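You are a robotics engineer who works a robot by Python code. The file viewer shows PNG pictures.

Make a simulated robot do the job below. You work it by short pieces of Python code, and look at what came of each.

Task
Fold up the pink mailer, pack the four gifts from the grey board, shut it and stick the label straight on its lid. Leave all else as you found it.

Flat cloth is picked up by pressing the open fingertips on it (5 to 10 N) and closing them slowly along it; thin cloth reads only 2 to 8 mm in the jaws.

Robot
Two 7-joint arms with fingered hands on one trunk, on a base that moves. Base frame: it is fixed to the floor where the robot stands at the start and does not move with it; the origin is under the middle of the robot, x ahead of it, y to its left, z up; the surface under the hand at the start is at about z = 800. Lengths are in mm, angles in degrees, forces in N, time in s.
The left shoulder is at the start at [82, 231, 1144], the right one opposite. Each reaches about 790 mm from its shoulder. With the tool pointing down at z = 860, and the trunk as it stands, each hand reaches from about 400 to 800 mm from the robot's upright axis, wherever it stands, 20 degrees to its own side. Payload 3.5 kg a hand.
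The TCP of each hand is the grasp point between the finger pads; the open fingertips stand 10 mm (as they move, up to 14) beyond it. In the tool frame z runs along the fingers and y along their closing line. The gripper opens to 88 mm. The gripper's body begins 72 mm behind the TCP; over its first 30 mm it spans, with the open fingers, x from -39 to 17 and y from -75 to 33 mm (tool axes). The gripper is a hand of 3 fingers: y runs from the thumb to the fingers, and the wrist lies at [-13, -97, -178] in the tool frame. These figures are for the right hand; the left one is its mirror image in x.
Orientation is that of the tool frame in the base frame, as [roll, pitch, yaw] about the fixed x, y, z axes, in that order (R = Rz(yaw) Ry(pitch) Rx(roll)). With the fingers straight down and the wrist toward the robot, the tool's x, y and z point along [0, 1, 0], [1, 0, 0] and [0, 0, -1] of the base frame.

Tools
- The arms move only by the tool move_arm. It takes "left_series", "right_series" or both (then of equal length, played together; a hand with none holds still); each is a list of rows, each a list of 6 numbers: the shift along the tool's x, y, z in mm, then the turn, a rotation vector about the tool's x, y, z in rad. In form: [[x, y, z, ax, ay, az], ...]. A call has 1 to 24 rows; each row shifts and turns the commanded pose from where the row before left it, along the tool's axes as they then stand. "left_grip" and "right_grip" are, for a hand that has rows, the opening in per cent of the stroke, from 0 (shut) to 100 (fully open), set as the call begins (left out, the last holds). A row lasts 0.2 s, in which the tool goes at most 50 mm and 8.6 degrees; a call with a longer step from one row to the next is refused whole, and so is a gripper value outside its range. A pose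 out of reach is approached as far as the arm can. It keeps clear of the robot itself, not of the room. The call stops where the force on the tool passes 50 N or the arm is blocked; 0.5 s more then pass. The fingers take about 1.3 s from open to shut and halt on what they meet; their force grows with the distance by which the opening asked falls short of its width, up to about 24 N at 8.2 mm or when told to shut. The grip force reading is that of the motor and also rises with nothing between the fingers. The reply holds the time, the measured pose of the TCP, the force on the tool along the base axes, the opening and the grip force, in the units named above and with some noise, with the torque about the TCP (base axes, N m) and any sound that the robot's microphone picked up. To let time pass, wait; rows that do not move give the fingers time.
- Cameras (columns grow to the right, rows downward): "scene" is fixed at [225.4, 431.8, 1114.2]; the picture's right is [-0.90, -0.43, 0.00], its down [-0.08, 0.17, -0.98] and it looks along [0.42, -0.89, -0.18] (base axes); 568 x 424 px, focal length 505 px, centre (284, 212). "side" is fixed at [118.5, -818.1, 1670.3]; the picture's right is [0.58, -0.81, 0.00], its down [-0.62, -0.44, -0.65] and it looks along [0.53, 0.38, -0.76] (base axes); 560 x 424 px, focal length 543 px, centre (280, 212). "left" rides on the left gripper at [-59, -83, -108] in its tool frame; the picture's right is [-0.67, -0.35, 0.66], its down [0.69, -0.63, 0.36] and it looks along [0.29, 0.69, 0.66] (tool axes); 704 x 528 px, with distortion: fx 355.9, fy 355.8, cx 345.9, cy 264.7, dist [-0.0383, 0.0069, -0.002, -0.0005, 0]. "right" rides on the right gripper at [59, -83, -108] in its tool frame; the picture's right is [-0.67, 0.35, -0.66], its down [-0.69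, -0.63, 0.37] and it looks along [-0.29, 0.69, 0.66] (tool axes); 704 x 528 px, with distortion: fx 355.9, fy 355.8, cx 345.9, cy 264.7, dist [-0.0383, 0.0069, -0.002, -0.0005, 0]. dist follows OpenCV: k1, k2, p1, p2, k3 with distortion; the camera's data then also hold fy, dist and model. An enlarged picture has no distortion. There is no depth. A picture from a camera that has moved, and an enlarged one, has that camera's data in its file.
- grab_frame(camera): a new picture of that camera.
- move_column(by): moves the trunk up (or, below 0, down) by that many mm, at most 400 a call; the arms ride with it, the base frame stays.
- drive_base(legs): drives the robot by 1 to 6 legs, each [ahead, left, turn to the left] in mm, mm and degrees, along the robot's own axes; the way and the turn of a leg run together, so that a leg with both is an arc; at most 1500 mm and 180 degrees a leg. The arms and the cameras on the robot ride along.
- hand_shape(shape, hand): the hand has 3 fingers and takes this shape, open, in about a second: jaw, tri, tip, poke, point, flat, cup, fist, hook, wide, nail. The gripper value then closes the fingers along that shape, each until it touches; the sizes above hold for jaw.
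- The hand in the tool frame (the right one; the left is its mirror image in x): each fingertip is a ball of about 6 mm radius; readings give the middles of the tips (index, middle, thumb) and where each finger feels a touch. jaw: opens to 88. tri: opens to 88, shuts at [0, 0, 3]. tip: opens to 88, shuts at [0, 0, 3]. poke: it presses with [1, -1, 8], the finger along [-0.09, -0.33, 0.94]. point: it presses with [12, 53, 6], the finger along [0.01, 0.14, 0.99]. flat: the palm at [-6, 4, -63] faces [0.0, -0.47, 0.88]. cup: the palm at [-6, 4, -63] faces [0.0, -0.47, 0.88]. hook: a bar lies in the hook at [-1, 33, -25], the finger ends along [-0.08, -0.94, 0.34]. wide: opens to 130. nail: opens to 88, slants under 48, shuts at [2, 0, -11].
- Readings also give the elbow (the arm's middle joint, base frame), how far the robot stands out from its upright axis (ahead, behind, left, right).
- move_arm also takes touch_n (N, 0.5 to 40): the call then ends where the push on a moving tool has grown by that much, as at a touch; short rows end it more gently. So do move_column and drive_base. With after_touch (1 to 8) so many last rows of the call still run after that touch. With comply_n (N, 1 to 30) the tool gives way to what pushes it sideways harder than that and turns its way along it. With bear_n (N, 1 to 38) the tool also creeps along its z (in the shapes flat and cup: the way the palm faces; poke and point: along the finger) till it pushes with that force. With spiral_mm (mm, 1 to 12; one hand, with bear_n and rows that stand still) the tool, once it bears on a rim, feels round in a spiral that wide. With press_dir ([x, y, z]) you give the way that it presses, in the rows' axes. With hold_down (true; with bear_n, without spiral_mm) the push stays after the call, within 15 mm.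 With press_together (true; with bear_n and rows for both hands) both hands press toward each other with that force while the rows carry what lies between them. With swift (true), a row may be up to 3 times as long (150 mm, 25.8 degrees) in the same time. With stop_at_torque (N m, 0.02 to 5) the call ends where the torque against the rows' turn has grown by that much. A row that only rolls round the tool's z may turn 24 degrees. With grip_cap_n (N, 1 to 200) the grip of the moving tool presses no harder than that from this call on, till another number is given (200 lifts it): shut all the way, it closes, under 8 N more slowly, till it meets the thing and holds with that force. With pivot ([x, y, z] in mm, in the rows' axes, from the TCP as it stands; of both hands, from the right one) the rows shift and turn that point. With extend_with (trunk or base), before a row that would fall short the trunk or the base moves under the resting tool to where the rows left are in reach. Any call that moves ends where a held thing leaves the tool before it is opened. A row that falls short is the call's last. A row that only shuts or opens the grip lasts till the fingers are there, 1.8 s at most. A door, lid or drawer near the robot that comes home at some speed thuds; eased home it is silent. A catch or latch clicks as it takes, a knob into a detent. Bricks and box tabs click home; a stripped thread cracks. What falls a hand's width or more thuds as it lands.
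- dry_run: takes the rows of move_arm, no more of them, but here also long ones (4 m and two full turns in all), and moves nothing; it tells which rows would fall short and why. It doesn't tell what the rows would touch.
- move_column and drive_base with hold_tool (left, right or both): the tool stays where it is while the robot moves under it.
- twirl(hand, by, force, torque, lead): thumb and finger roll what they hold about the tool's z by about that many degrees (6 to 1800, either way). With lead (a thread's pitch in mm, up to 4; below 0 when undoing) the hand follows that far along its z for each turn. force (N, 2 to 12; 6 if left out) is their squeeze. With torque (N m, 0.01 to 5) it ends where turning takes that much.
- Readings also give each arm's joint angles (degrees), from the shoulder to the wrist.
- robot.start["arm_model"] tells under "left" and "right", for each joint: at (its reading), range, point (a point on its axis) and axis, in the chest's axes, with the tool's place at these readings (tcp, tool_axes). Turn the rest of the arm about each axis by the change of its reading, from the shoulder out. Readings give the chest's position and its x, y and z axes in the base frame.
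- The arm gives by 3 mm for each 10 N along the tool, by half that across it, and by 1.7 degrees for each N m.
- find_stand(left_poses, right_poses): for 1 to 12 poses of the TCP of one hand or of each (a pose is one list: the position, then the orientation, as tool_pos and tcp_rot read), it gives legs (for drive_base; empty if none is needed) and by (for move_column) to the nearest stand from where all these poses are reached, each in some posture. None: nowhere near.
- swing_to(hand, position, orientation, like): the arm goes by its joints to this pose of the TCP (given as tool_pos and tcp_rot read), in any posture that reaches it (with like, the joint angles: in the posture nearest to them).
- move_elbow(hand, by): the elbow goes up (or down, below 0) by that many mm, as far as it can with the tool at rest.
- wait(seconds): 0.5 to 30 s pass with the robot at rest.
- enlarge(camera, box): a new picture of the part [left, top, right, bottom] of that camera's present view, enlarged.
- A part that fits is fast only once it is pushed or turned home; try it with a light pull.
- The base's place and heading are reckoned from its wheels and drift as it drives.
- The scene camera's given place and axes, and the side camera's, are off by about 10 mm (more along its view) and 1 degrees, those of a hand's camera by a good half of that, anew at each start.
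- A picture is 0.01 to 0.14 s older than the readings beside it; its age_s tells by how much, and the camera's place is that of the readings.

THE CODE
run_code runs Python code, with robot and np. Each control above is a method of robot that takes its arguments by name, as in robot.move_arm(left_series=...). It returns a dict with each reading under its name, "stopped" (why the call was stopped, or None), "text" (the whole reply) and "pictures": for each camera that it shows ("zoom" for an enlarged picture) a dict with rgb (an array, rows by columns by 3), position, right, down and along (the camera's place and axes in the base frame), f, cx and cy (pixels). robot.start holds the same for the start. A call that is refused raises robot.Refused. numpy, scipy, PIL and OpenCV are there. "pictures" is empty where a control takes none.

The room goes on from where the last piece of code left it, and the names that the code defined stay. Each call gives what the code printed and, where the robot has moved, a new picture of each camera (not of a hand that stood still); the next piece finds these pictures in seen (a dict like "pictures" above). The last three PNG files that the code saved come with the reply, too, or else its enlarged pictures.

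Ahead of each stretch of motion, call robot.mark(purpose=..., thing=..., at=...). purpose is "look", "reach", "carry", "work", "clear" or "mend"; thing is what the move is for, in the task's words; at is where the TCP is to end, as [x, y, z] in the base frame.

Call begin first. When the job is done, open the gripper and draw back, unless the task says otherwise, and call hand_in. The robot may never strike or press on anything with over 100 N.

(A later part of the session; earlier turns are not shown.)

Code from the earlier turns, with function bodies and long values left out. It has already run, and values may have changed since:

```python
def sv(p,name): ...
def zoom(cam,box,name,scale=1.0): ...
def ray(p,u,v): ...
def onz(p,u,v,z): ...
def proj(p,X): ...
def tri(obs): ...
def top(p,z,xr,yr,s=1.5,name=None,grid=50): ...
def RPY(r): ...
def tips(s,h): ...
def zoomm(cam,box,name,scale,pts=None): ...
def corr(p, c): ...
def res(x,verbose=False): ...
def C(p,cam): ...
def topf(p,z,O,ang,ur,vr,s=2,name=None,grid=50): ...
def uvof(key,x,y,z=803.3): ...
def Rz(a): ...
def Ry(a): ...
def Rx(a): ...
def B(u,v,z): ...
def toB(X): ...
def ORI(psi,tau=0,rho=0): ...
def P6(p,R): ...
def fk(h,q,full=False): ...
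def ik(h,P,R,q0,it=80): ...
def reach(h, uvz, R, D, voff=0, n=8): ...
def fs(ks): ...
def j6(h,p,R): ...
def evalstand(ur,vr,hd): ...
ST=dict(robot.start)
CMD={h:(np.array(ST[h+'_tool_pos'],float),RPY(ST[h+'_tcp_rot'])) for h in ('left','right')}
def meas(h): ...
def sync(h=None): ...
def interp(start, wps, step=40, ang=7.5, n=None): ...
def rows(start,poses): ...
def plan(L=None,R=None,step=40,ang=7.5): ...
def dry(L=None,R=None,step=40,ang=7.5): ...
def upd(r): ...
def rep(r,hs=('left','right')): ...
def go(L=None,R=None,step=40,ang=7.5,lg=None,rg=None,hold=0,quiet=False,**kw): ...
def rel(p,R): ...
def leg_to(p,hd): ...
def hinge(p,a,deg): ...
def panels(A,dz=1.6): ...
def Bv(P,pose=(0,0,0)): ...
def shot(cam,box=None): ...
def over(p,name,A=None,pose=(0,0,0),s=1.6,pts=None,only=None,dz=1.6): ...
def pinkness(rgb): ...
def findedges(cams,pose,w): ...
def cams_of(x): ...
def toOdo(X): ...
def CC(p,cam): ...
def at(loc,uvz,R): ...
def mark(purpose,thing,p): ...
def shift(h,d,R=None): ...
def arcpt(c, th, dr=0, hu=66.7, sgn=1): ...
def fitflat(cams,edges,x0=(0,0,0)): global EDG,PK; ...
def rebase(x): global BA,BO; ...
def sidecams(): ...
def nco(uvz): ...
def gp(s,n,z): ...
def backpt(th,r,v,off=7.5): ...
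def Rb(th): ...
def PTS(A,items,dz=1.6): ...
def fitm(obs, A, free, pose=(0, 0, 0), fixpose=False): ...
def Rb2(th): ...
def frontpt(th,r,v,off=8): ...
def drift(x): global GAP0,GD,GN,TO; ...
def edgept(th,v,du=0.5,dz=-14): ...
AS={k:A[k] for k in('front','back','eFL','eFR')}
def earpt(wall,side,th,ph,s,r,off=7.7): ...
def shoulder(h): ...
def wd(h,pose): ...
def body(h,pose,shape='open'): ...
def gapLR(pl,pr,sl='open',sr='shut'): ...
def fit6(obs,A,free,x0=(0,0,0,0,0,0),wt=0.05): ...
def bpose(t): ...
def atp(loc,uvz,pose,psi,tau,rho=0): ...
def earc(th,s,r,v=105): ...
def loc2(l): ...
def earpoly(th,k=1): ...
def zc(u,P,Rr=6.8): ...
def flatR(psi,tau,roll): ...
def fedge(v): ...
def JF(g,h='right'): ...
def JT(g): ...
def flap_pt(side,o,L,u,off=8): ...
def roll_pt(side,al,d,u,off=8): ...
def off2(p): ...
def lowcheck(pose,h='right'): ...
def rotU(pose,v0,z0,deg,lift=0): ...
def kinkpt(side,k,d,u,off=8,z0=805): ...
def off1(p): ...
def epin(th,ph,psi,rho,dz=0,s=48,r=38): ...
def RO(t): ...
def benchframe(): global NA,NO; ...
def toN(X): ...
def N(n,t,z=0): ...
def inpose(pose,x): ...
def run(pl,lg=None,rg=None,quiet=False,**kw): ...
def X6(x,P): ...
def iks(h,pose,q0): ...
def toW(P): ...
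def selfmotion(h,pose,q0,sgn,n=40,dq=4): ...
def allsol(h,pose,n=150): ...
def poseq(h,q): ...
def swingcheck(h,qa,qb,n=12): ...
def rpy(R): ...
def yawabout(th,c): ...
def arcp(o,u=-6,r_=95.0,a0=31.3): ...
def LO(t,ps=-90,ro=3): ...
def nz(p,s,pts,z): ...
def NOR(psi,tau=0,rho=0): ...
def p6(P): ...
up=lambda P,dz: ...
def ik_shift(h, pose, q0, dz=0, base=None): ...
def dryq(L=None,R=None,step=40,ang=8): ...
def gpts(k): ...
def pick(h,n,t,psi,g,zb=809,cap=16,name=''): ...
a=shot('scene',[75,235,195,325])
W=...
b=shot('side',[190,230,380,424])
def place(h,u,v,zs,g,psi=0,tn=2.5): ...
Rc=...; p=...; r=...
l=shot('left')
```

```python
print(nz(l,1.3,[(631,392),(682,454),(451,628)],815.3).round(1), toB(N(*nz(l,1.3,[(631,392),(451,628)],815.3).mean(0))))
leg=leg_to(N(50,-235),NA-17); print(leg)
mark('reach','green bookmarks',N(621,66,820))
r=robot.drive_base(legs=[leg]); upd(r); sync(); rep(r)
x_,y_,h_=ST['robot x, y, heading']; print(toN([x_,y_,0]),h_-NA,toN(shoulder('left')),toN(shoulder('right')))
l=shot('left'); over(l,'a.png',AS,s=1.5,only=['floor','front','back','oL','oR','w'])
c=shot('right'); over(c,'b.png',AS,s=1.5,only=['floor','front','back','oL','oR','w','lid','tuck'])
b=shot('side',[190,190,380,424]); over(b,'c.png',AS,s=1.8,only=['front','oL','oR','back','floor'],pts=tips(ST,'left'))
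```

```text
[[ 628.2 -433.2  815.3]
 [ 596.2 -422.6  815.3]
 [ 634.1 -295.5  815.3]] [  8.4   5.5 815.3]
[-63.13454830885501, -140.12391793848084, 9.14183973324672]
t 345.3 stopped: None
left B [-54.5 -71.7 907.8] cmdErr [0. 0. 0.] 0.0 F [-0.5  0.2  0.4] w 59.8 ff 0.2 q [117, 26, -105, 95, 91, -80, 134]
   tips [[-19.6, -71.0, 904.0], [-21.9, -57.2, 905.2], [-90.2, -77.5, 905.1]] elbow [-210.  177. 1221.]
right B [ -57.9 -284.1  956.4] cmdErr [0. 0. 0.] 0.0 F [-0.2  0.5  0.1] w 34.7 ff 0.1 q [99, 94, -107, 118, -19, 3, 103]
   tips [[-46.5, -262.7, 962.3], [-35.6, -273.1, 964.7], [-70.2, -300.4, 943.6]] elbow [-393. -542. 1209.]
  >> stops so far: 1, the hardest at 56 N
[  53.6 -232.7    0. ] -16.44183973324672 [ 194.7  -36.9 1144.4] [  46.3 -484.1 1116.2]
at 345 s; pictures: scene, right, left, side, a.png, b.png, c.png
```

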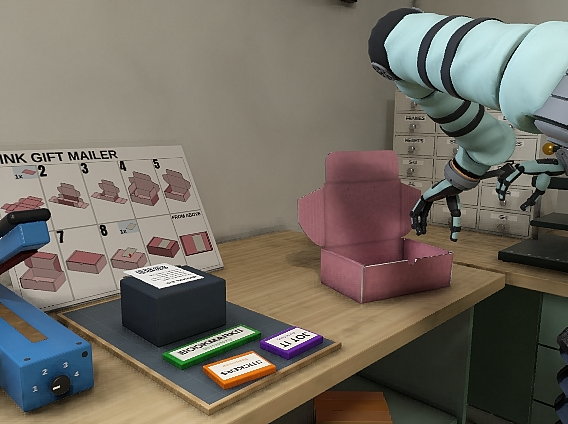

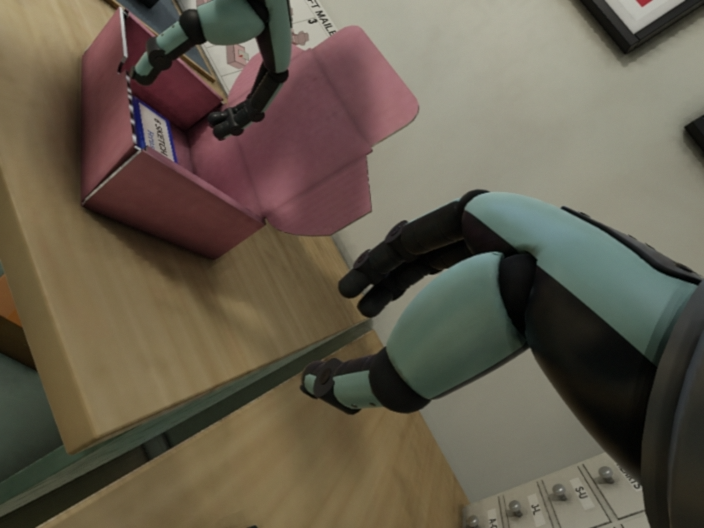

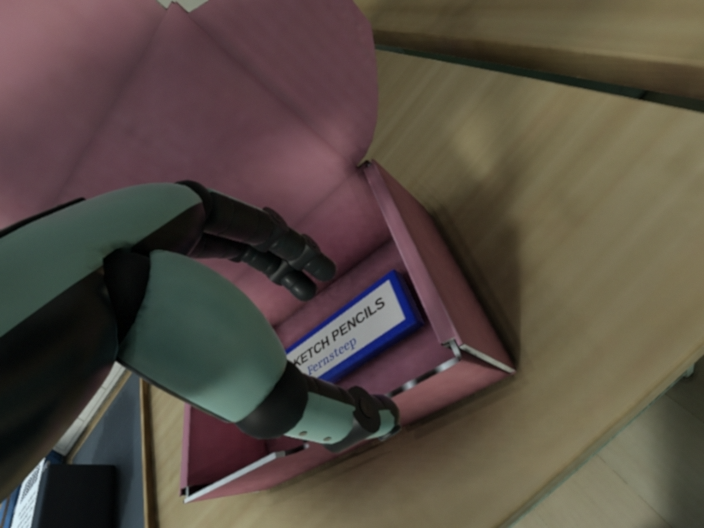

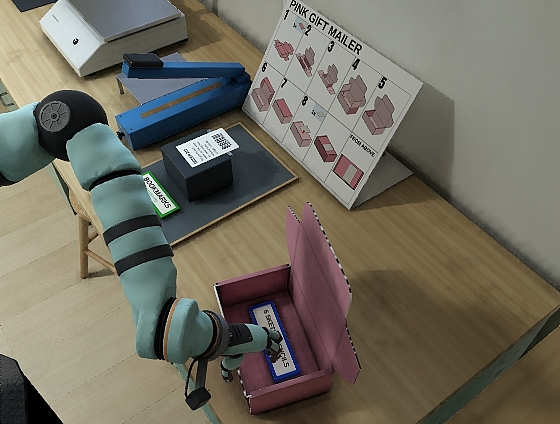

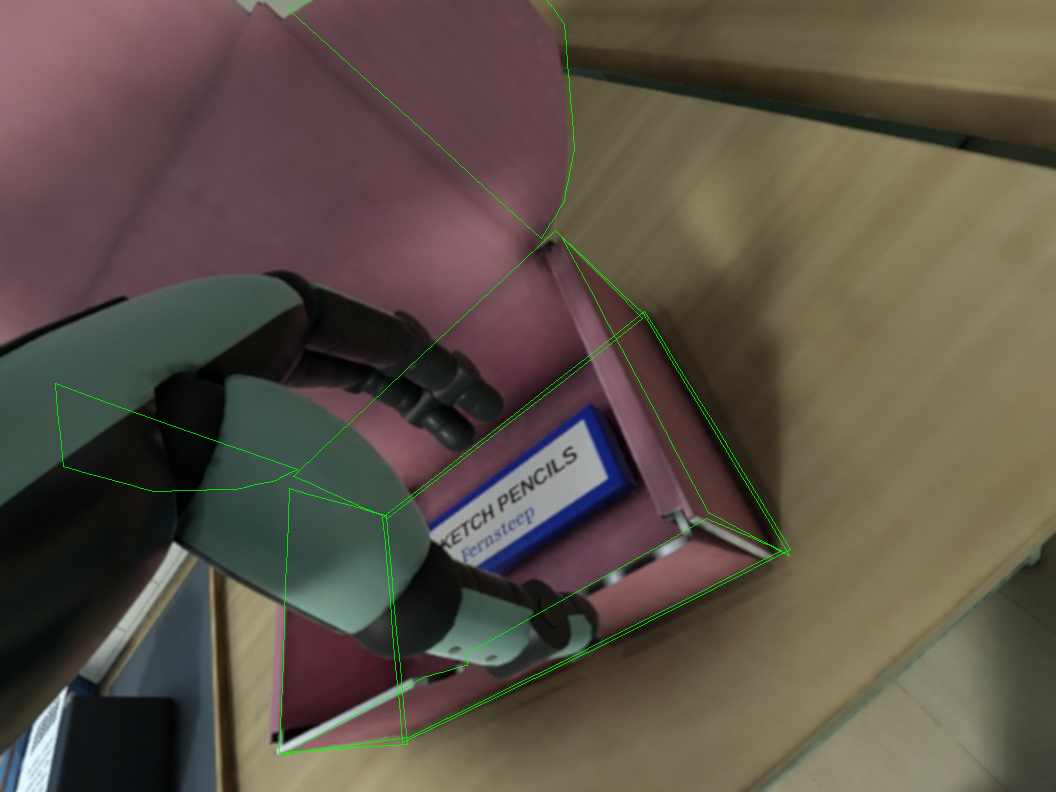

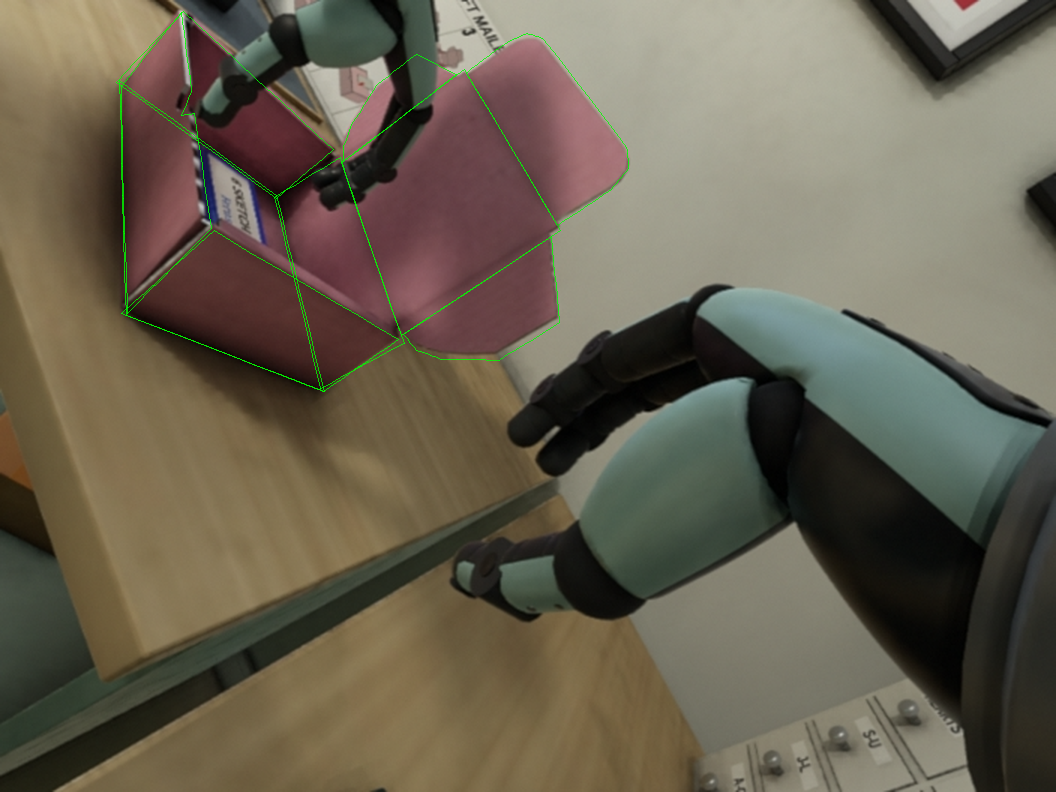

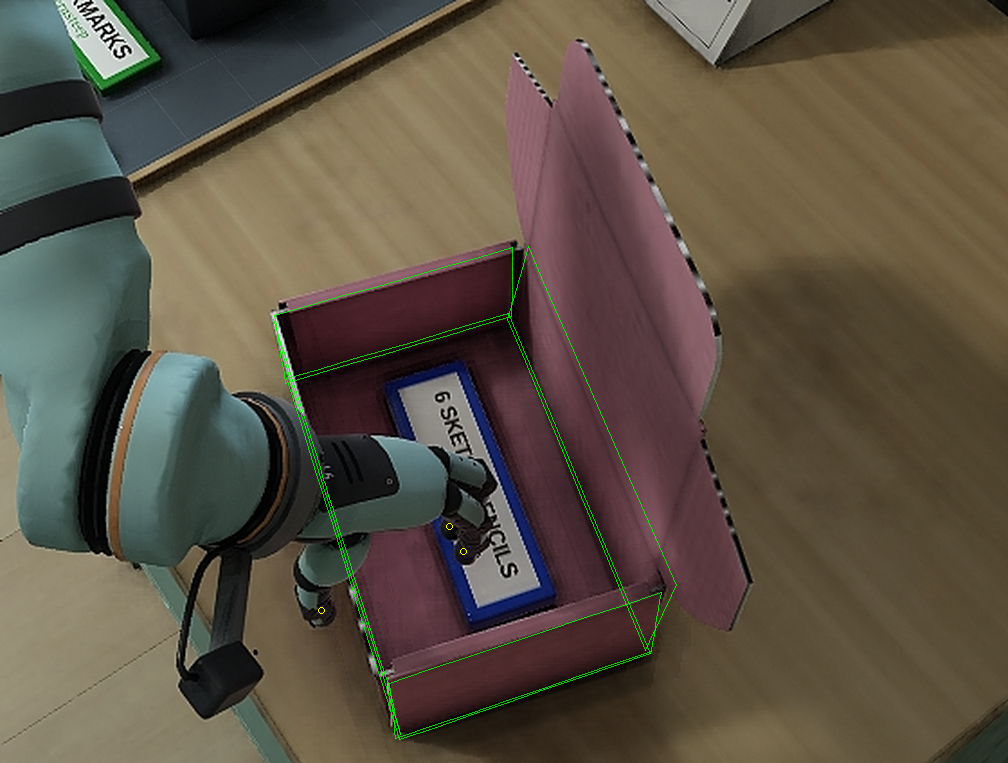

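```python
rebase([0,2,0])
W=[(N(585,-120,912),NOR(-3)),(N(612,40,895),NOR(0)),(N(619,66,858),NOR(0.7))]
print(dryq(L=W+[(N(620,66,818),NOR(0.7)),(N(610,50,860),NOR(0)),(N(600,-150,905),NOR(-8)),(B(6,0,905),ORI(0)),(B(6,0,823),ORI(0))]))
mark('reach','green bookmarks',N(621,66,819))
r=go(L=W,step=45,lg=62)
l=shot('left'); over(l,'a.png',s=1.5,pts=list(gpts('green'))+list(gpts('purple'))+list(gpts('orange'))+[N(675,124,809),N(675,3,809)])
print(toN(tips(ST,'left')))
```

```text
every row is in reach
t 348.4 stopped: None
left B [-125.9  413.4  858.9] cmdErr [0.8 1.1 0.9] 0.5 F [-4.1 -2.1  3. ] w 55.6 ff 0.0 q [97, 103, -119, 117, 53, -41, 93]
   tips [[-93.2, 418.9, 854.9], [-97.3, 430.5, 856.3], [-157.7, 403.2, 855.3]] elbow [-440.  483. 1210.]
  >> left_touch: [-, [8.2, 52.6, -25.8], -]
  >> left joints allow a turn about the tool's z of: [10.0, -80.0]
  >> stops so far: 1, the hardest at 56 N
[[653.   62.8 854.9]
 [652.4  75.  856.3]
 [586.7  66.3 855.3]]
at 348 s; pictures: scene, left, side, a.png
```

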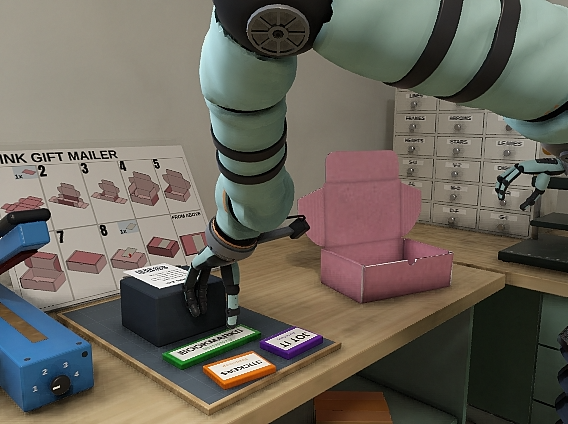

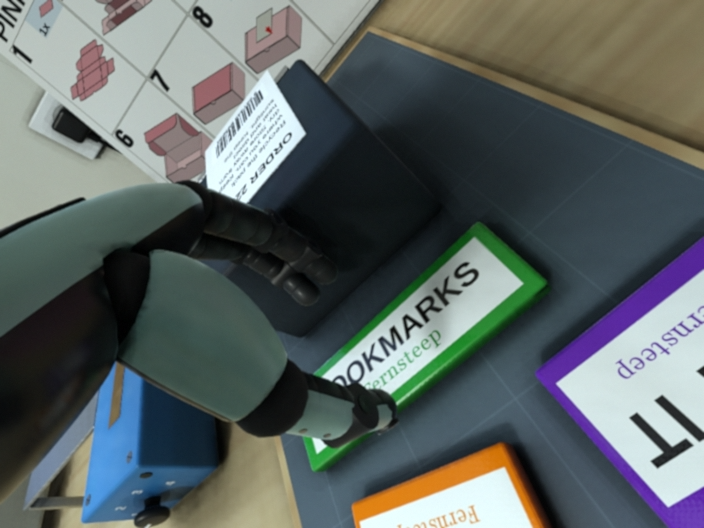

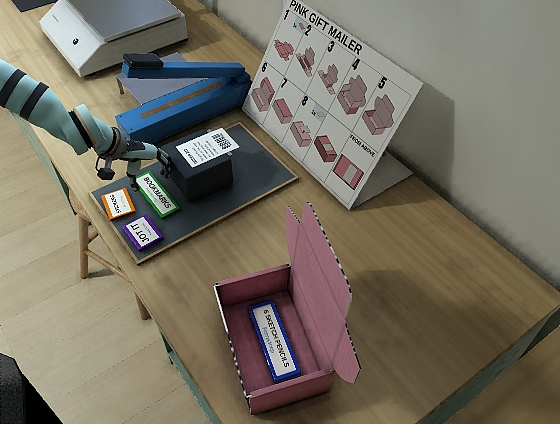

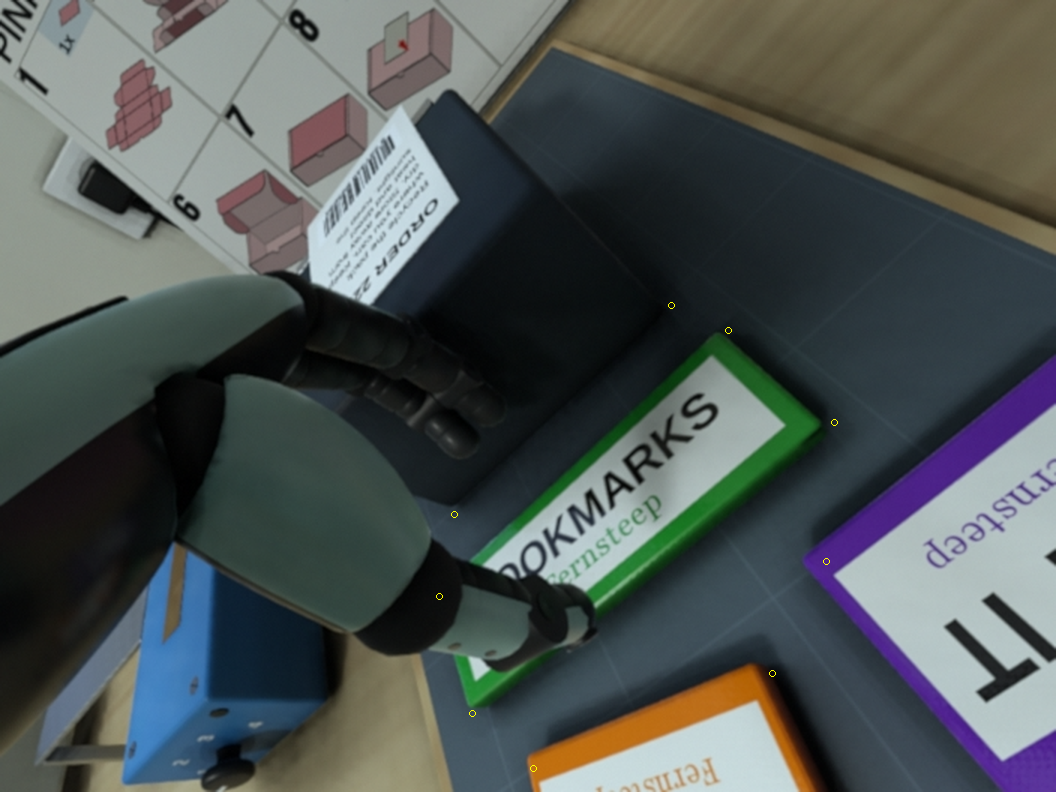

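```python
print('green sticker',nz(l,1.5,[(711,355),(785,425),(479,682)],818.5).round(1))
print('green outer',nz(l,1.5,[(720,334),(820,423),(473,705)],818).round(1))
print('disp',nz(l,1.5,[(662,314),(453,507)],809).round(1))
print('purple',nz(l,1.5,[(833,573),(1002,760),(1055,398)],820.6).round(1))
print('orange',nz(l,1.5,[(756,700),(542,784),(801,792)],818.6).round(1), nz(l,1.5,[(757,664),(529,757)],818).round(1))
b=shot('side',[120,130,240,230]); over(b,'b.png',s=1.8,pts=list(tips(ST,'left')))
print(ST['left_fingertips'], ST['left_touch'], ST['left_contact_force'])
```

```text
green sticker [[640.7   5.9 818.5]
 [608.4   5.4 818.5]
 [605.7 128.4 818.5]]
green outer [[644.6  -0.3 818. ]
 [603.1  -0.9 818. ]
 [601.  134.  818. ]]
disp [[675.3   7.5 809. ]
 [678.5 123.4 809. ]]
purple [[573.1  20.6 820.6]
 [533.8  19.5 820.6]
 [575.3 -34.4 820.6]]
orange [[561.3  52.1 818.6]
 [571.2 117.1 818.6]
 [543.5  54.4 818.6]] [[567.3  47.4 818. ]
 [578.9 118.9 818. ]]
[[-4.3, 32.8, 4.2], [7.9, 32.4, 2.7], [-0.2, -33.4, 3.4]] [None, [8.2, 52.6, -25.8], None] [-4.5, 0.8, 3.0]
at 348 s; pictures: b.png
```

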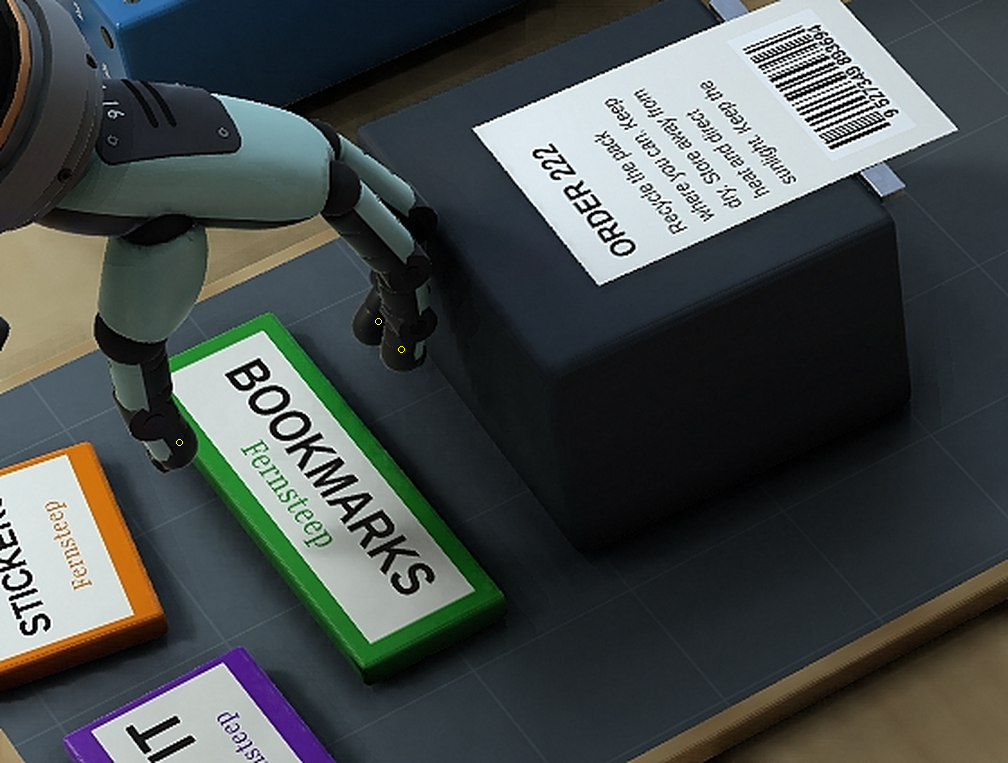

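```python
err=meas('left')[0]-CMD['left'][0]
r=go(L=[(N(614.5,62,852)-err,NOR(1.5)),(N(614.5,60,829)-err,NOR(1.5))],lg=68,step=24)
print(toN(tips(ST,'left')))
e=toN(tips(ST,'left'))[:2,0].mean()-651.3
p,Rc=CMD['left']
if not r['stopped']:
    r=go(L=[(p+N(-e,0,-3)-N(0,0,0),Rc),(p+N(-e,0,-17)-N(0,0,0),Rc)],step=1.6,touch_n=2.0,quiet=True); print(r['stopped'],toN(meas('left')[0]),ST['left_contact_force'],ST['left_touch']); print(toN(tips(ST,'left')))
l=shot('left'); over(l,'a.png',s=1.3)
```

```text
t 349.3 stopped: None
left B [-128.7  408.2  829.3] cmdErr [1.5 4.1 1.2] 0.3 F [-1.9  0.8  1.1] w 62.0 ff 0.0 q [92, 99, -118, 117, 45, -42, 104]
   tips [[-93.7, 414.3, 825.4], [-96.2, 428.7, 826.2], [-162.4, 396.6, 825.8]] elbow [-422.  482. 1196.]
  >> left_touch: [-, [9.6, 56.4, -31.9], -]
  >> left joints allow a turn about the tool's z of: [20.0, -70.0]
  >> stops so far: 1, the hardest at 56 N
[[651.2  58.5 825.4]
 [652.9  73.  826.2]
 [580.3  61.3 825.8]]
stopped in row 8 (left hand): the force on the tool changed by as much as was asked; the commanded pose now lies on the row's line, as far along as the tool got [614.8  60.5 819.3] [-0.3, -0.1, -0.6] [None, [9.6, 56.4, -31.9], None]
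[[650.   56.2 815.2]
 [650.1  71.4 816.3]
 [579.1  59.2 816. ]]
at 351 s; pictures: scene, left, side, a.png
```

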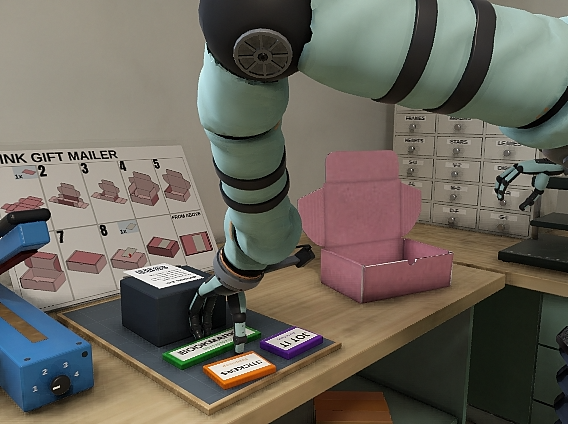

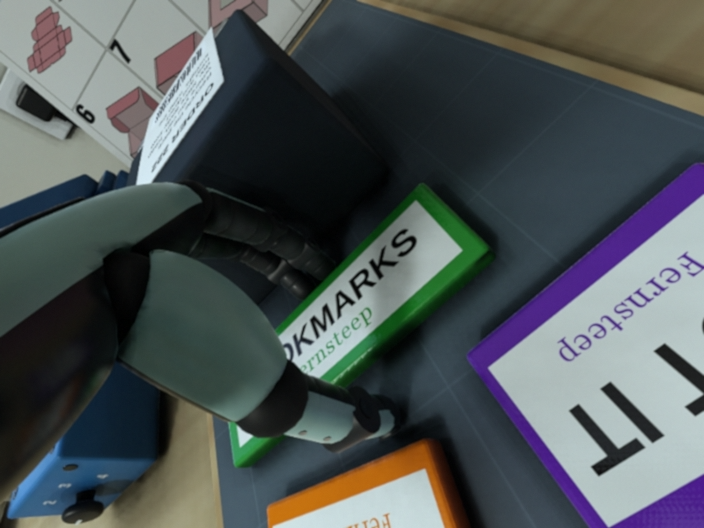

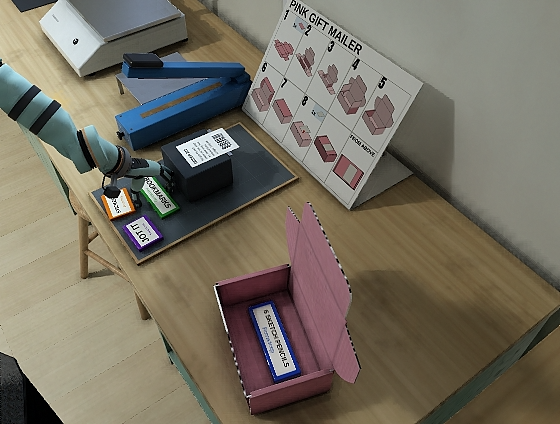

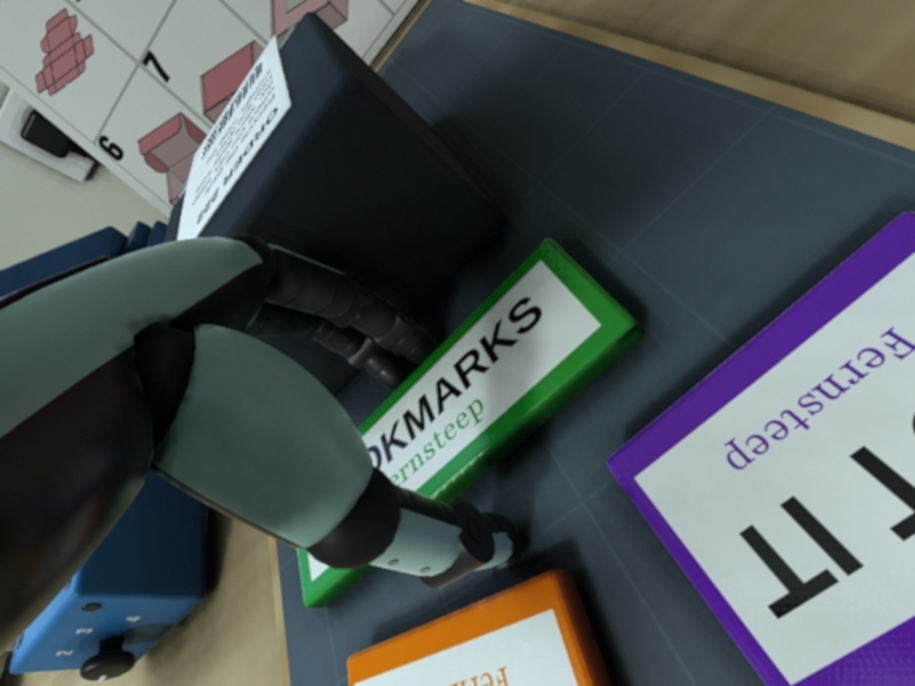

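```python
p,Rc=CMD['left']
r=go(L=[(p+N(-1,0,0)-N(0,0,0),Rc)],lg=0,grip_cap_n=15,hold=2)
if not r['stopped'] and 28<ST['left_gripper_width']<50:
    mark('carry','green bookmarks',B(8,-2,825))
    W=[(p+N(-3,-1,9)-N(0,0,0),Rc),(N(605,45,852),NOR(1)),(N(598,-60,895),NOR(-4)),(N(596,-170,912),NOR(-9)),(B(2,40,910),ORI(1)),(B(7,-1,888),ORI(0))]
    pl={'left':[W[0]]+interp(W[0],W[1:],40)}
    r=run(pl)
l=shot('left'); over(l,'a.png',AS,s=1.3,only=['floor','front','back','oL','oR'])
b=shot('side',[190,230,380,424]); over(b,'b.png',s=1.8)
```

```text
t 352.5 stopped: None
left B [-129.9  406.1  818.9] cmdErr [ 0.2  0.6 -0.4] 0.1 F [0.7 1.1 2. ] w 43.8 ff 0.1 q [90, 98, -118, 116, 42, -41, 106]
   tips [[-103.7, 409.3, 815.1], [-107.5, 423.6, 816.2], [-156.3, 397.5, 816.0]] elbow [-416.  484. 1197.]
  >> left_touch: [[-4.8, 20.7, 4.1], [9.0, 26.0, 8.8], [-0.2, -23.3, 3.2]]
  >> left joints allow a turn about the tool's z of: [20.0, -70.0]
  >> stops so far: 1, the hardest at 56 N
t 356.1 stopped: None
left B [  3.9  -1.7 884.2] cmdErr [-3.1 -0.7 -3.8] 0.2 F [-0.   0.2 -0.5] w 37.3 ff 14.7 q [106, 38, -102, 92, 78, -69, 111]
   tips [[27.7, -7.4, 881.0], [28.6, 7.1, 881.3], [-23.8, -2.3, 881.5]] elbow [-206.  247. 1184.]
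  >> left_touch: [[-5.1, 21.0, 3.3], [8.7, 21.2, 3.2], [-1.0, -23.6, 2.7]]
  >> left joints allow a turn about the tool's z of: [40.0, -90.0]
  >> stops so far: 1, the hardest at 56 N
at 356 s; pictures: scene, left, side, a.png, b.png
```

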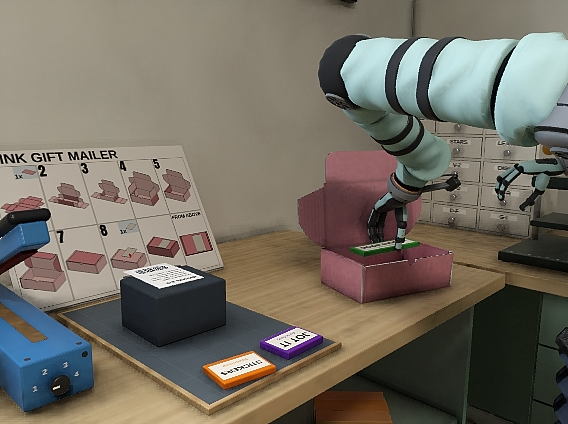

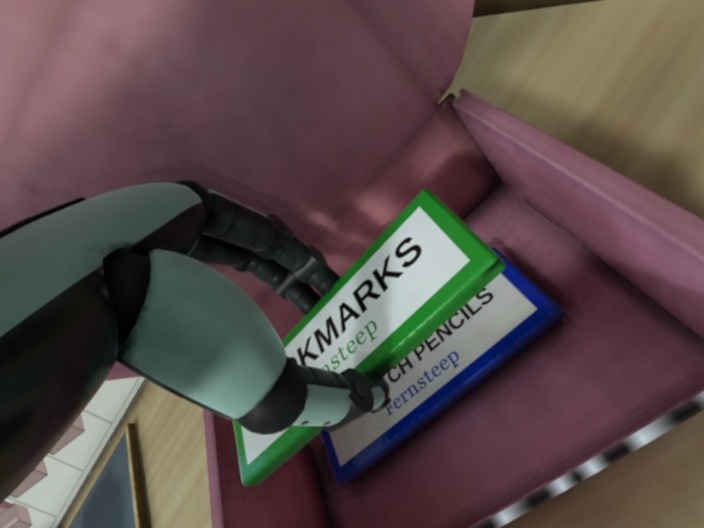

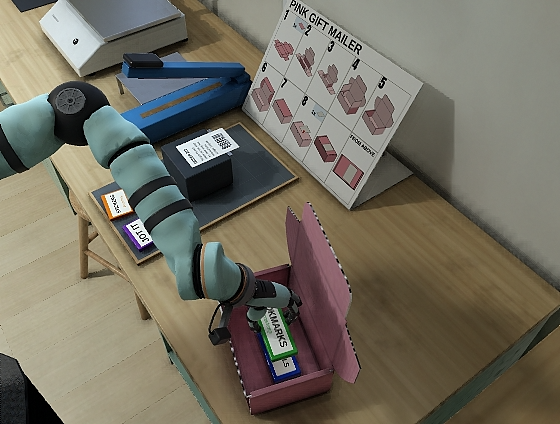

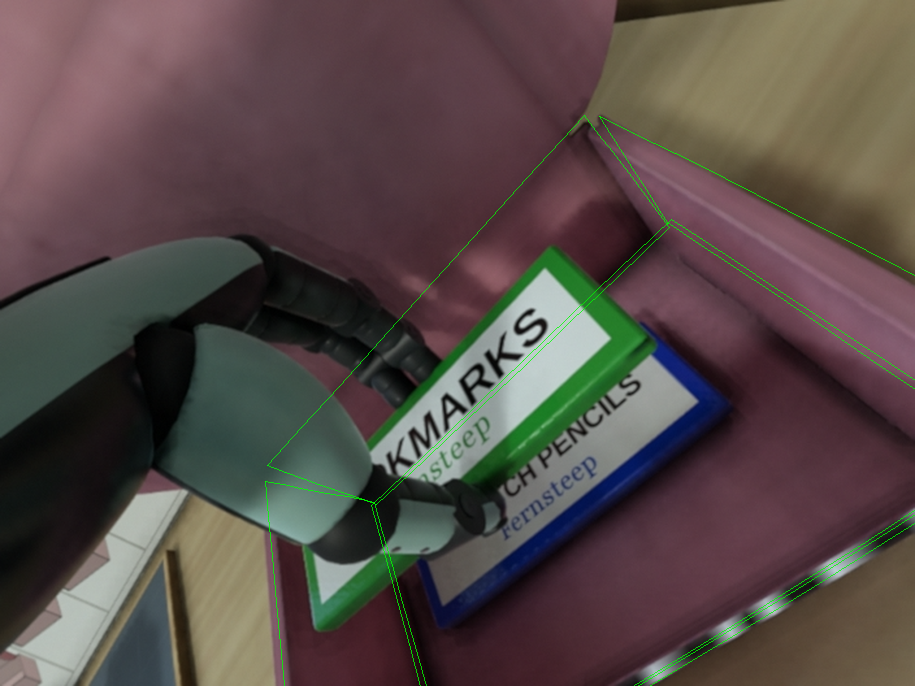

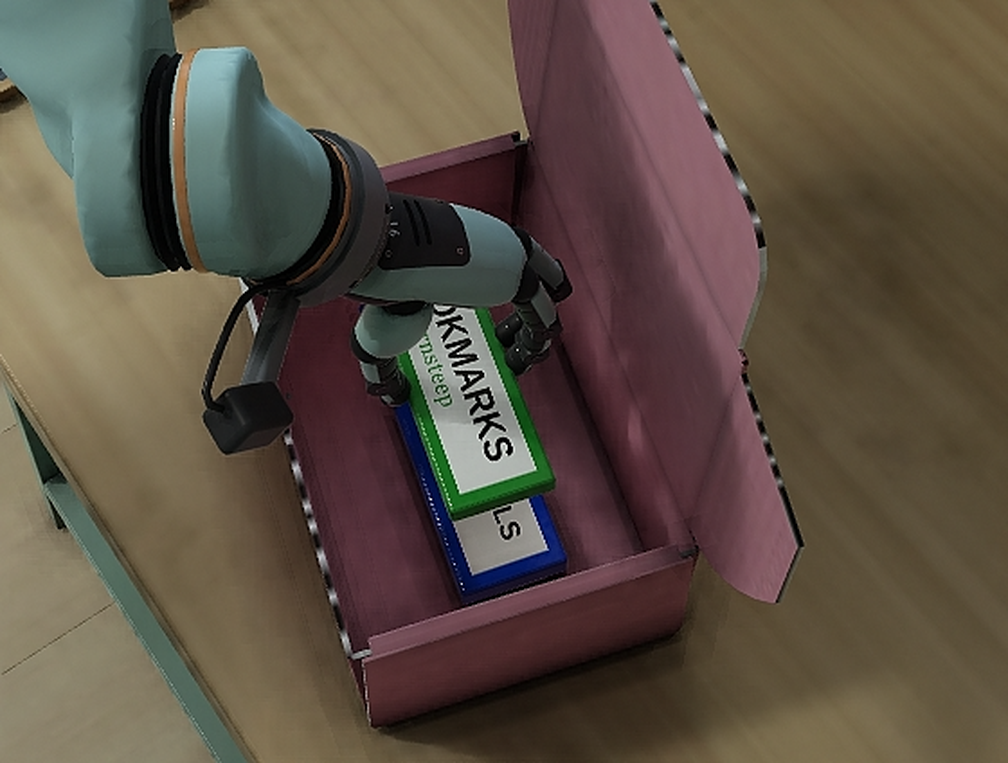

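```python
def bz(p,s,pts,z): return np.array([toB(onz(p,x/s,y/s,z)) for x,y in pts])
Q=bz(l,1.3,[(698,401),(445,602)],815.3); print(Q.round(1)); bc=Q.mean(0)+[16.7,0,0]
zt=meas('left')[0][2]-0.5
Gq=bz(l,1.3,[(546,268),(610,337),(324,601)],zt); gc=(Gq[0]+Gq[2])/2; off=gc-toB(meas('left')[0]); print(Gq.round(1),'blue',bc,'green off',off)
tu,tv=bc[0]-np.clip(off[0],-3,3),bc[1]-np.clip(off[1],0,10)
def release(h,g,name,dv=12,dz=80):
    p,Rc=CMD[h]; mark('clear',name,p+[0,0,dz])
    return [(p+[0,0,0.5],Rc),(p+[0,0,1],Rc),(p+[0,0,3],Rc),(p+[0,0,20],Rc),(p+[0,0,52],Rc),(p+Bv([-4,dv,dz])-Bv([0,0,0]),Rc)]
r=place('left',tu-2,tv-1,815.3,60)
if r['stopped'] and 'force on the tool changed' in r['stopped'] and meas('left')[0][2]<829:
    r=run({'left':release('left',60,'green bookmarks',dz=82)},lg=60)
l=shot('left'); over(l,'a.png',AS,s=1.3,only=['floor'])
```

```text
[[ -8.4 -60.7 815.3]
 [ -8.6  70.5 815.3]]
[[ 21.5 -57.7 883.7]
 [-10.6 -57.3 883.7]
 [-12.7  61.8 883.7]] blue [  8.2   4.9 815.3] green off [ 0.6  3.7 -0.5]
touch stopped in row 8 (left hand): the force on the tool changed by as much as was asked; the commanded pose now lies on the row's line, as far along as the tool got [  7.7  -0.2 824.4] [-0.4, 0.9, 0.7]
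t 361.9 stopped: None
left B [  5.8  12.9 907.7] cmdErr [2.1 1.1 1.3] 0.1 F [-0.5 -0.7  0.2] w 52.1 ff 0.1 q [107, 41, -101, 94, 80, -70, 109]
   tips [[37.5, 7.8, 904.0], [38.0, 21.9, 905.1], [-27.4, 12.9, 905.5]] elbow [-212.  264. 1196.]
  >> left joints allow a turn about the tool's z of: [130.0, -90.0]
  >> stops so far: 1, the hardest at 56 N
at 362 s; pictures: scene, left, side, a.png
```

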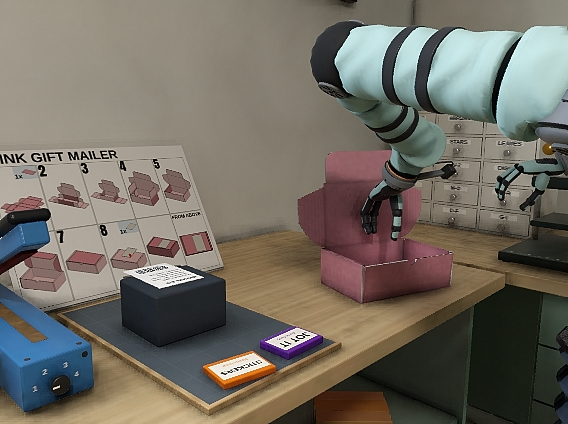

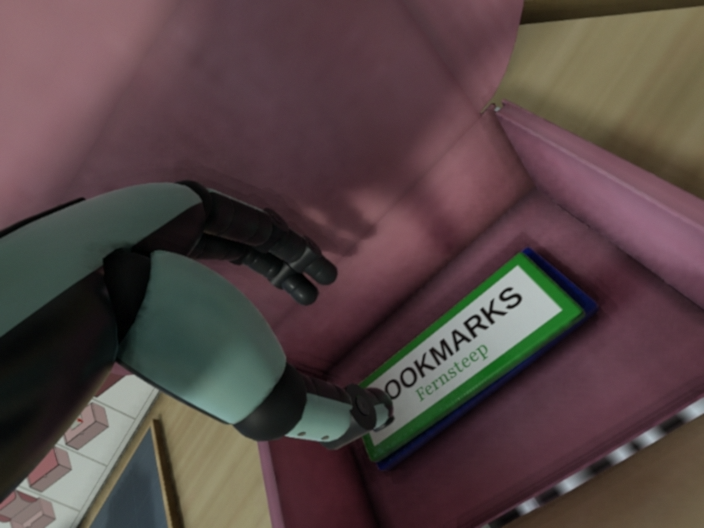

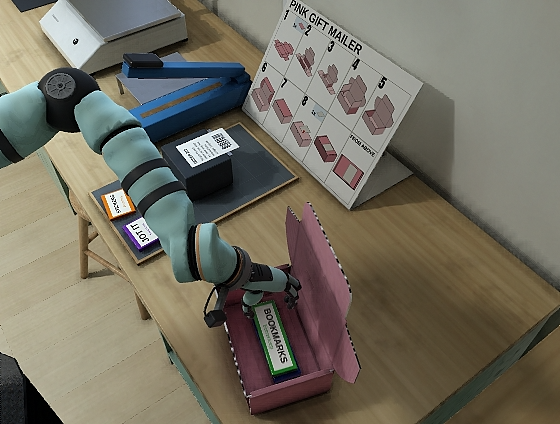

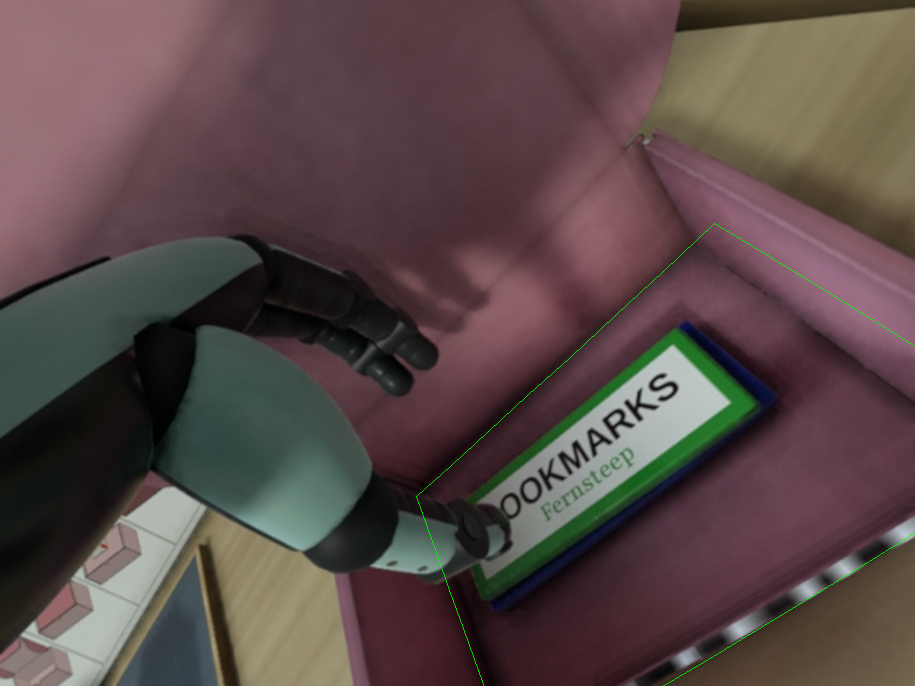

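```python
W=[(N(585,-190,910),NOR(-8)),(N(560,-50,885),NOR(0)),(N(553,-14,848),NOR(2))]
print(dryq(L=W+[(N(553,-14,818),NOR(2)),(N(560,-40,850),NOR(0)),(N(585,-170,910),NOR(-8)),(B(4,-39,905),ORI(0)),(B(4,-39,833),ORI(0))]))
mark('reach','purple notepad',N(553,-14,819))
r=go(L=W,step=42,lg=74)
l=shot('left'); over(l,'a.png',s=1.5,pts=list(gpts('purple'))+list(gpts('orange')))
print(toN(tips(ST,'left')))
```

```text
every row is in reach
t 365.0 stopped: None
left B [-166.2  317.7  845.7] cmdErr [ 0.8  1.  -2.3] 0.3 F [0.  0.1 0.1] w 63.0 ff 0.0 q [91, 96, -114, 134, 47, -64, 122]
   tips [[-128.6, 325.2, 842.4], [-132.7, 338.0, 842.5], [-203.0, 306.6, 843.5]] elbow [-407.  479. 1199.]
  >> left joints allow a turn about the tool's z of: [40.0, -40.0]
  >> stops so far: 1, the hardest at 56 N
[[592.2 -16.9 842.4]
 [592.   -3.4 842.5]
 [515.6 -13.4 843.5]]
at 365 s; pictures: scene, left, side, a.png
```

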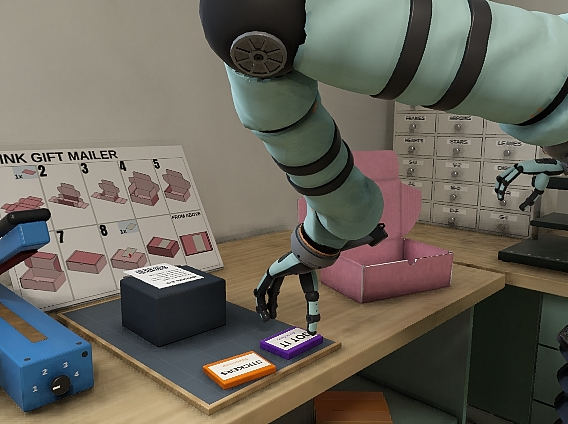

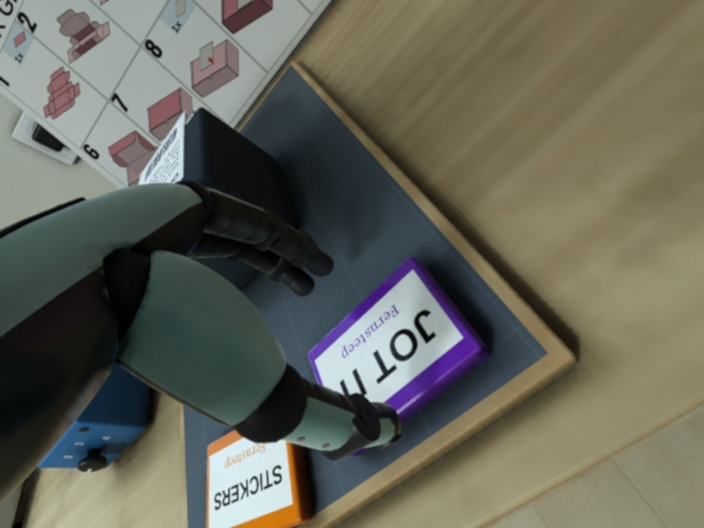

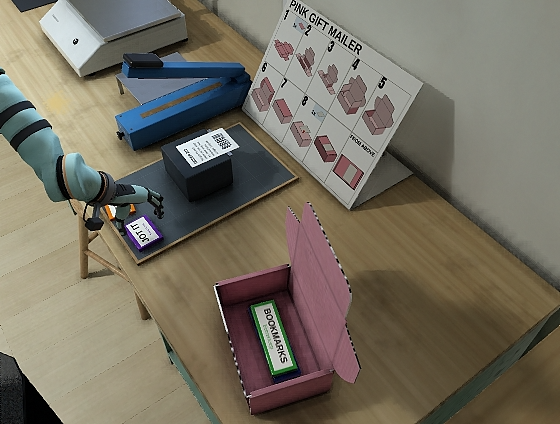

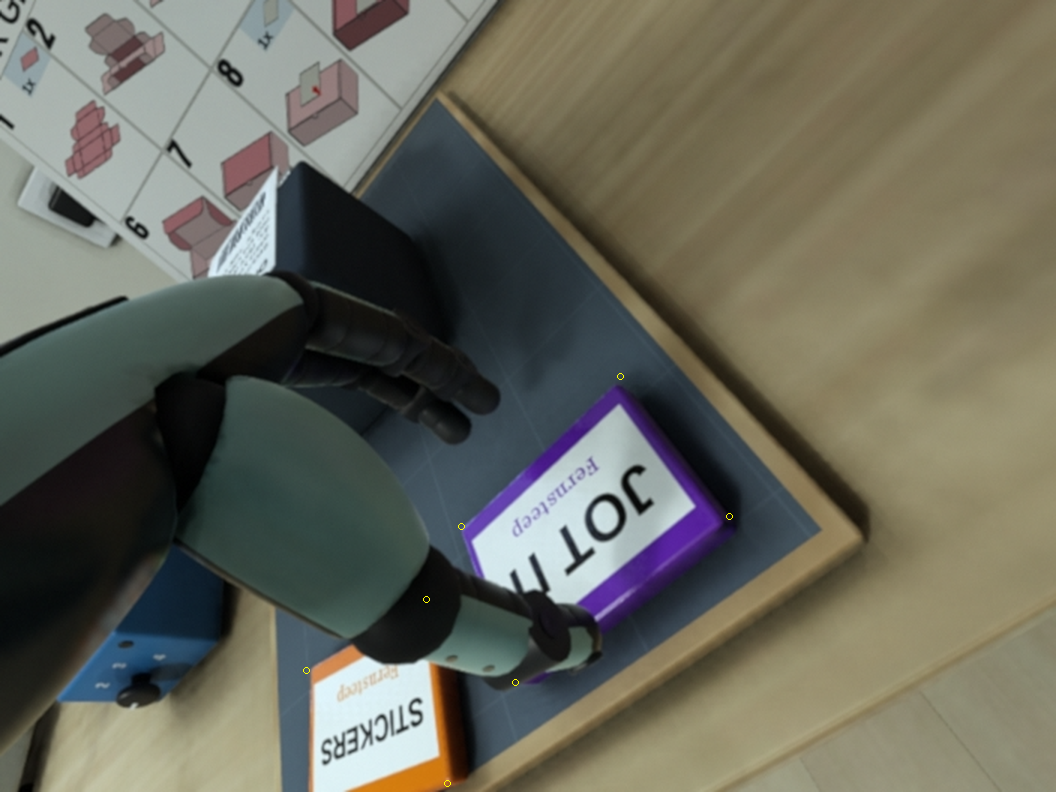

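```python
print(nz(l,1.5,[(619,404),(696,505),(471,541)],820.6).round(1))
r=pick('left',551,-15.5,2,74)
print(toN(tips(ST,'left')))
if r['stopped'] and 'force on the tool changed' in r['stopped'] and meas('left')[0][2]<821.5:
    p,Rc=CMD['left']
    r=go(L=[(p+[0,0,0.3],Rc)],lg=0,hold=3)
    if not r['stopped'] and 38<ST['left_gripper_width']<57:
        mark('carry','purple notepad',B(4,-39,835))
        W=[(p+N(1,-1,9)-N(0,0,0),Rc),(N(562,-45,856),NOR(0)),(N(585,-165,910),NOR(-8)),(B(0,30,910),ORI(1)),(B(5,-35,893),ORI(0))]
        r=run({'left':[W[0]]+interp(W[0],W[1:],40)})
l=shot('left'); over(l,'a.png',AS,s=1.5,only=['floor'])
```

```text
[[570.5 -47.9 820.6]
 [532.1 -49.5 820.6]
 [568.8  18.2 820.6]]
touch stopped in row 7 (left hand): the force on the tool changed by as much as was asked; the commanded pose now lies on the row's line, as far along as the tool got [551.4 -16.4 818.3] [0.0, 0.4, 3.0]
[[589.5 -20.2 815. ]
 [589.3  -6.7 815.1]
 [513.  -16.5 816.1]]
t 369.2 stopped: None
left B [-166.5  314.4  818.5] cmdErr [ 1.4  0.5 -0.1] 0.0 F [ 0.7 -0.2  1.8] w 49.6 ff 14.7 q [92, 93, -119, 133, 41, -64, 128]
   tips [[-135.1, 320.3, 814.8], [-138.8, 331.9, 814.5], [-195.9, 304.3, 815.7]] elbow [-387.  472. 1188.]
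  >> left_touch: [[-5.4, 28.2, 4.3], [8.8, 28.8, 4.4], [0.3, -26.6, 3.4]]
  >> left joints allow a turn about the tool's z of: [50.0, -40.0]
  >> stops so far: 1, the hardest at 56 N
t 373.2 stopped: None
left B [  5.9 -36.1 895.3] cmdErr [ 0.9 -1.1  2.3] 0.5 F [-0.4  0.3  0.1] w 48.5 ff 15.2 q [109, 33, -101, 88, 82, -70, 112]
   tips [[36.8, -40.6, 892.2], [37.7, -28.4, 891.5], [-25.2, -36.2, 892.2]] elbow [-201.  223. 1189.]
  >> left_touch: [[-4.6, 27.7, 2.6], [9.3, 27.3, 3.6], [-0.4, -27.3, 2.8]]
  >> left joints allow a turn about the tool's z of: [120.0, -80.0]
  >> stops so far: 1, the hardest at 56 N
at 373 s; pictures: scene, left, side, a.png
```

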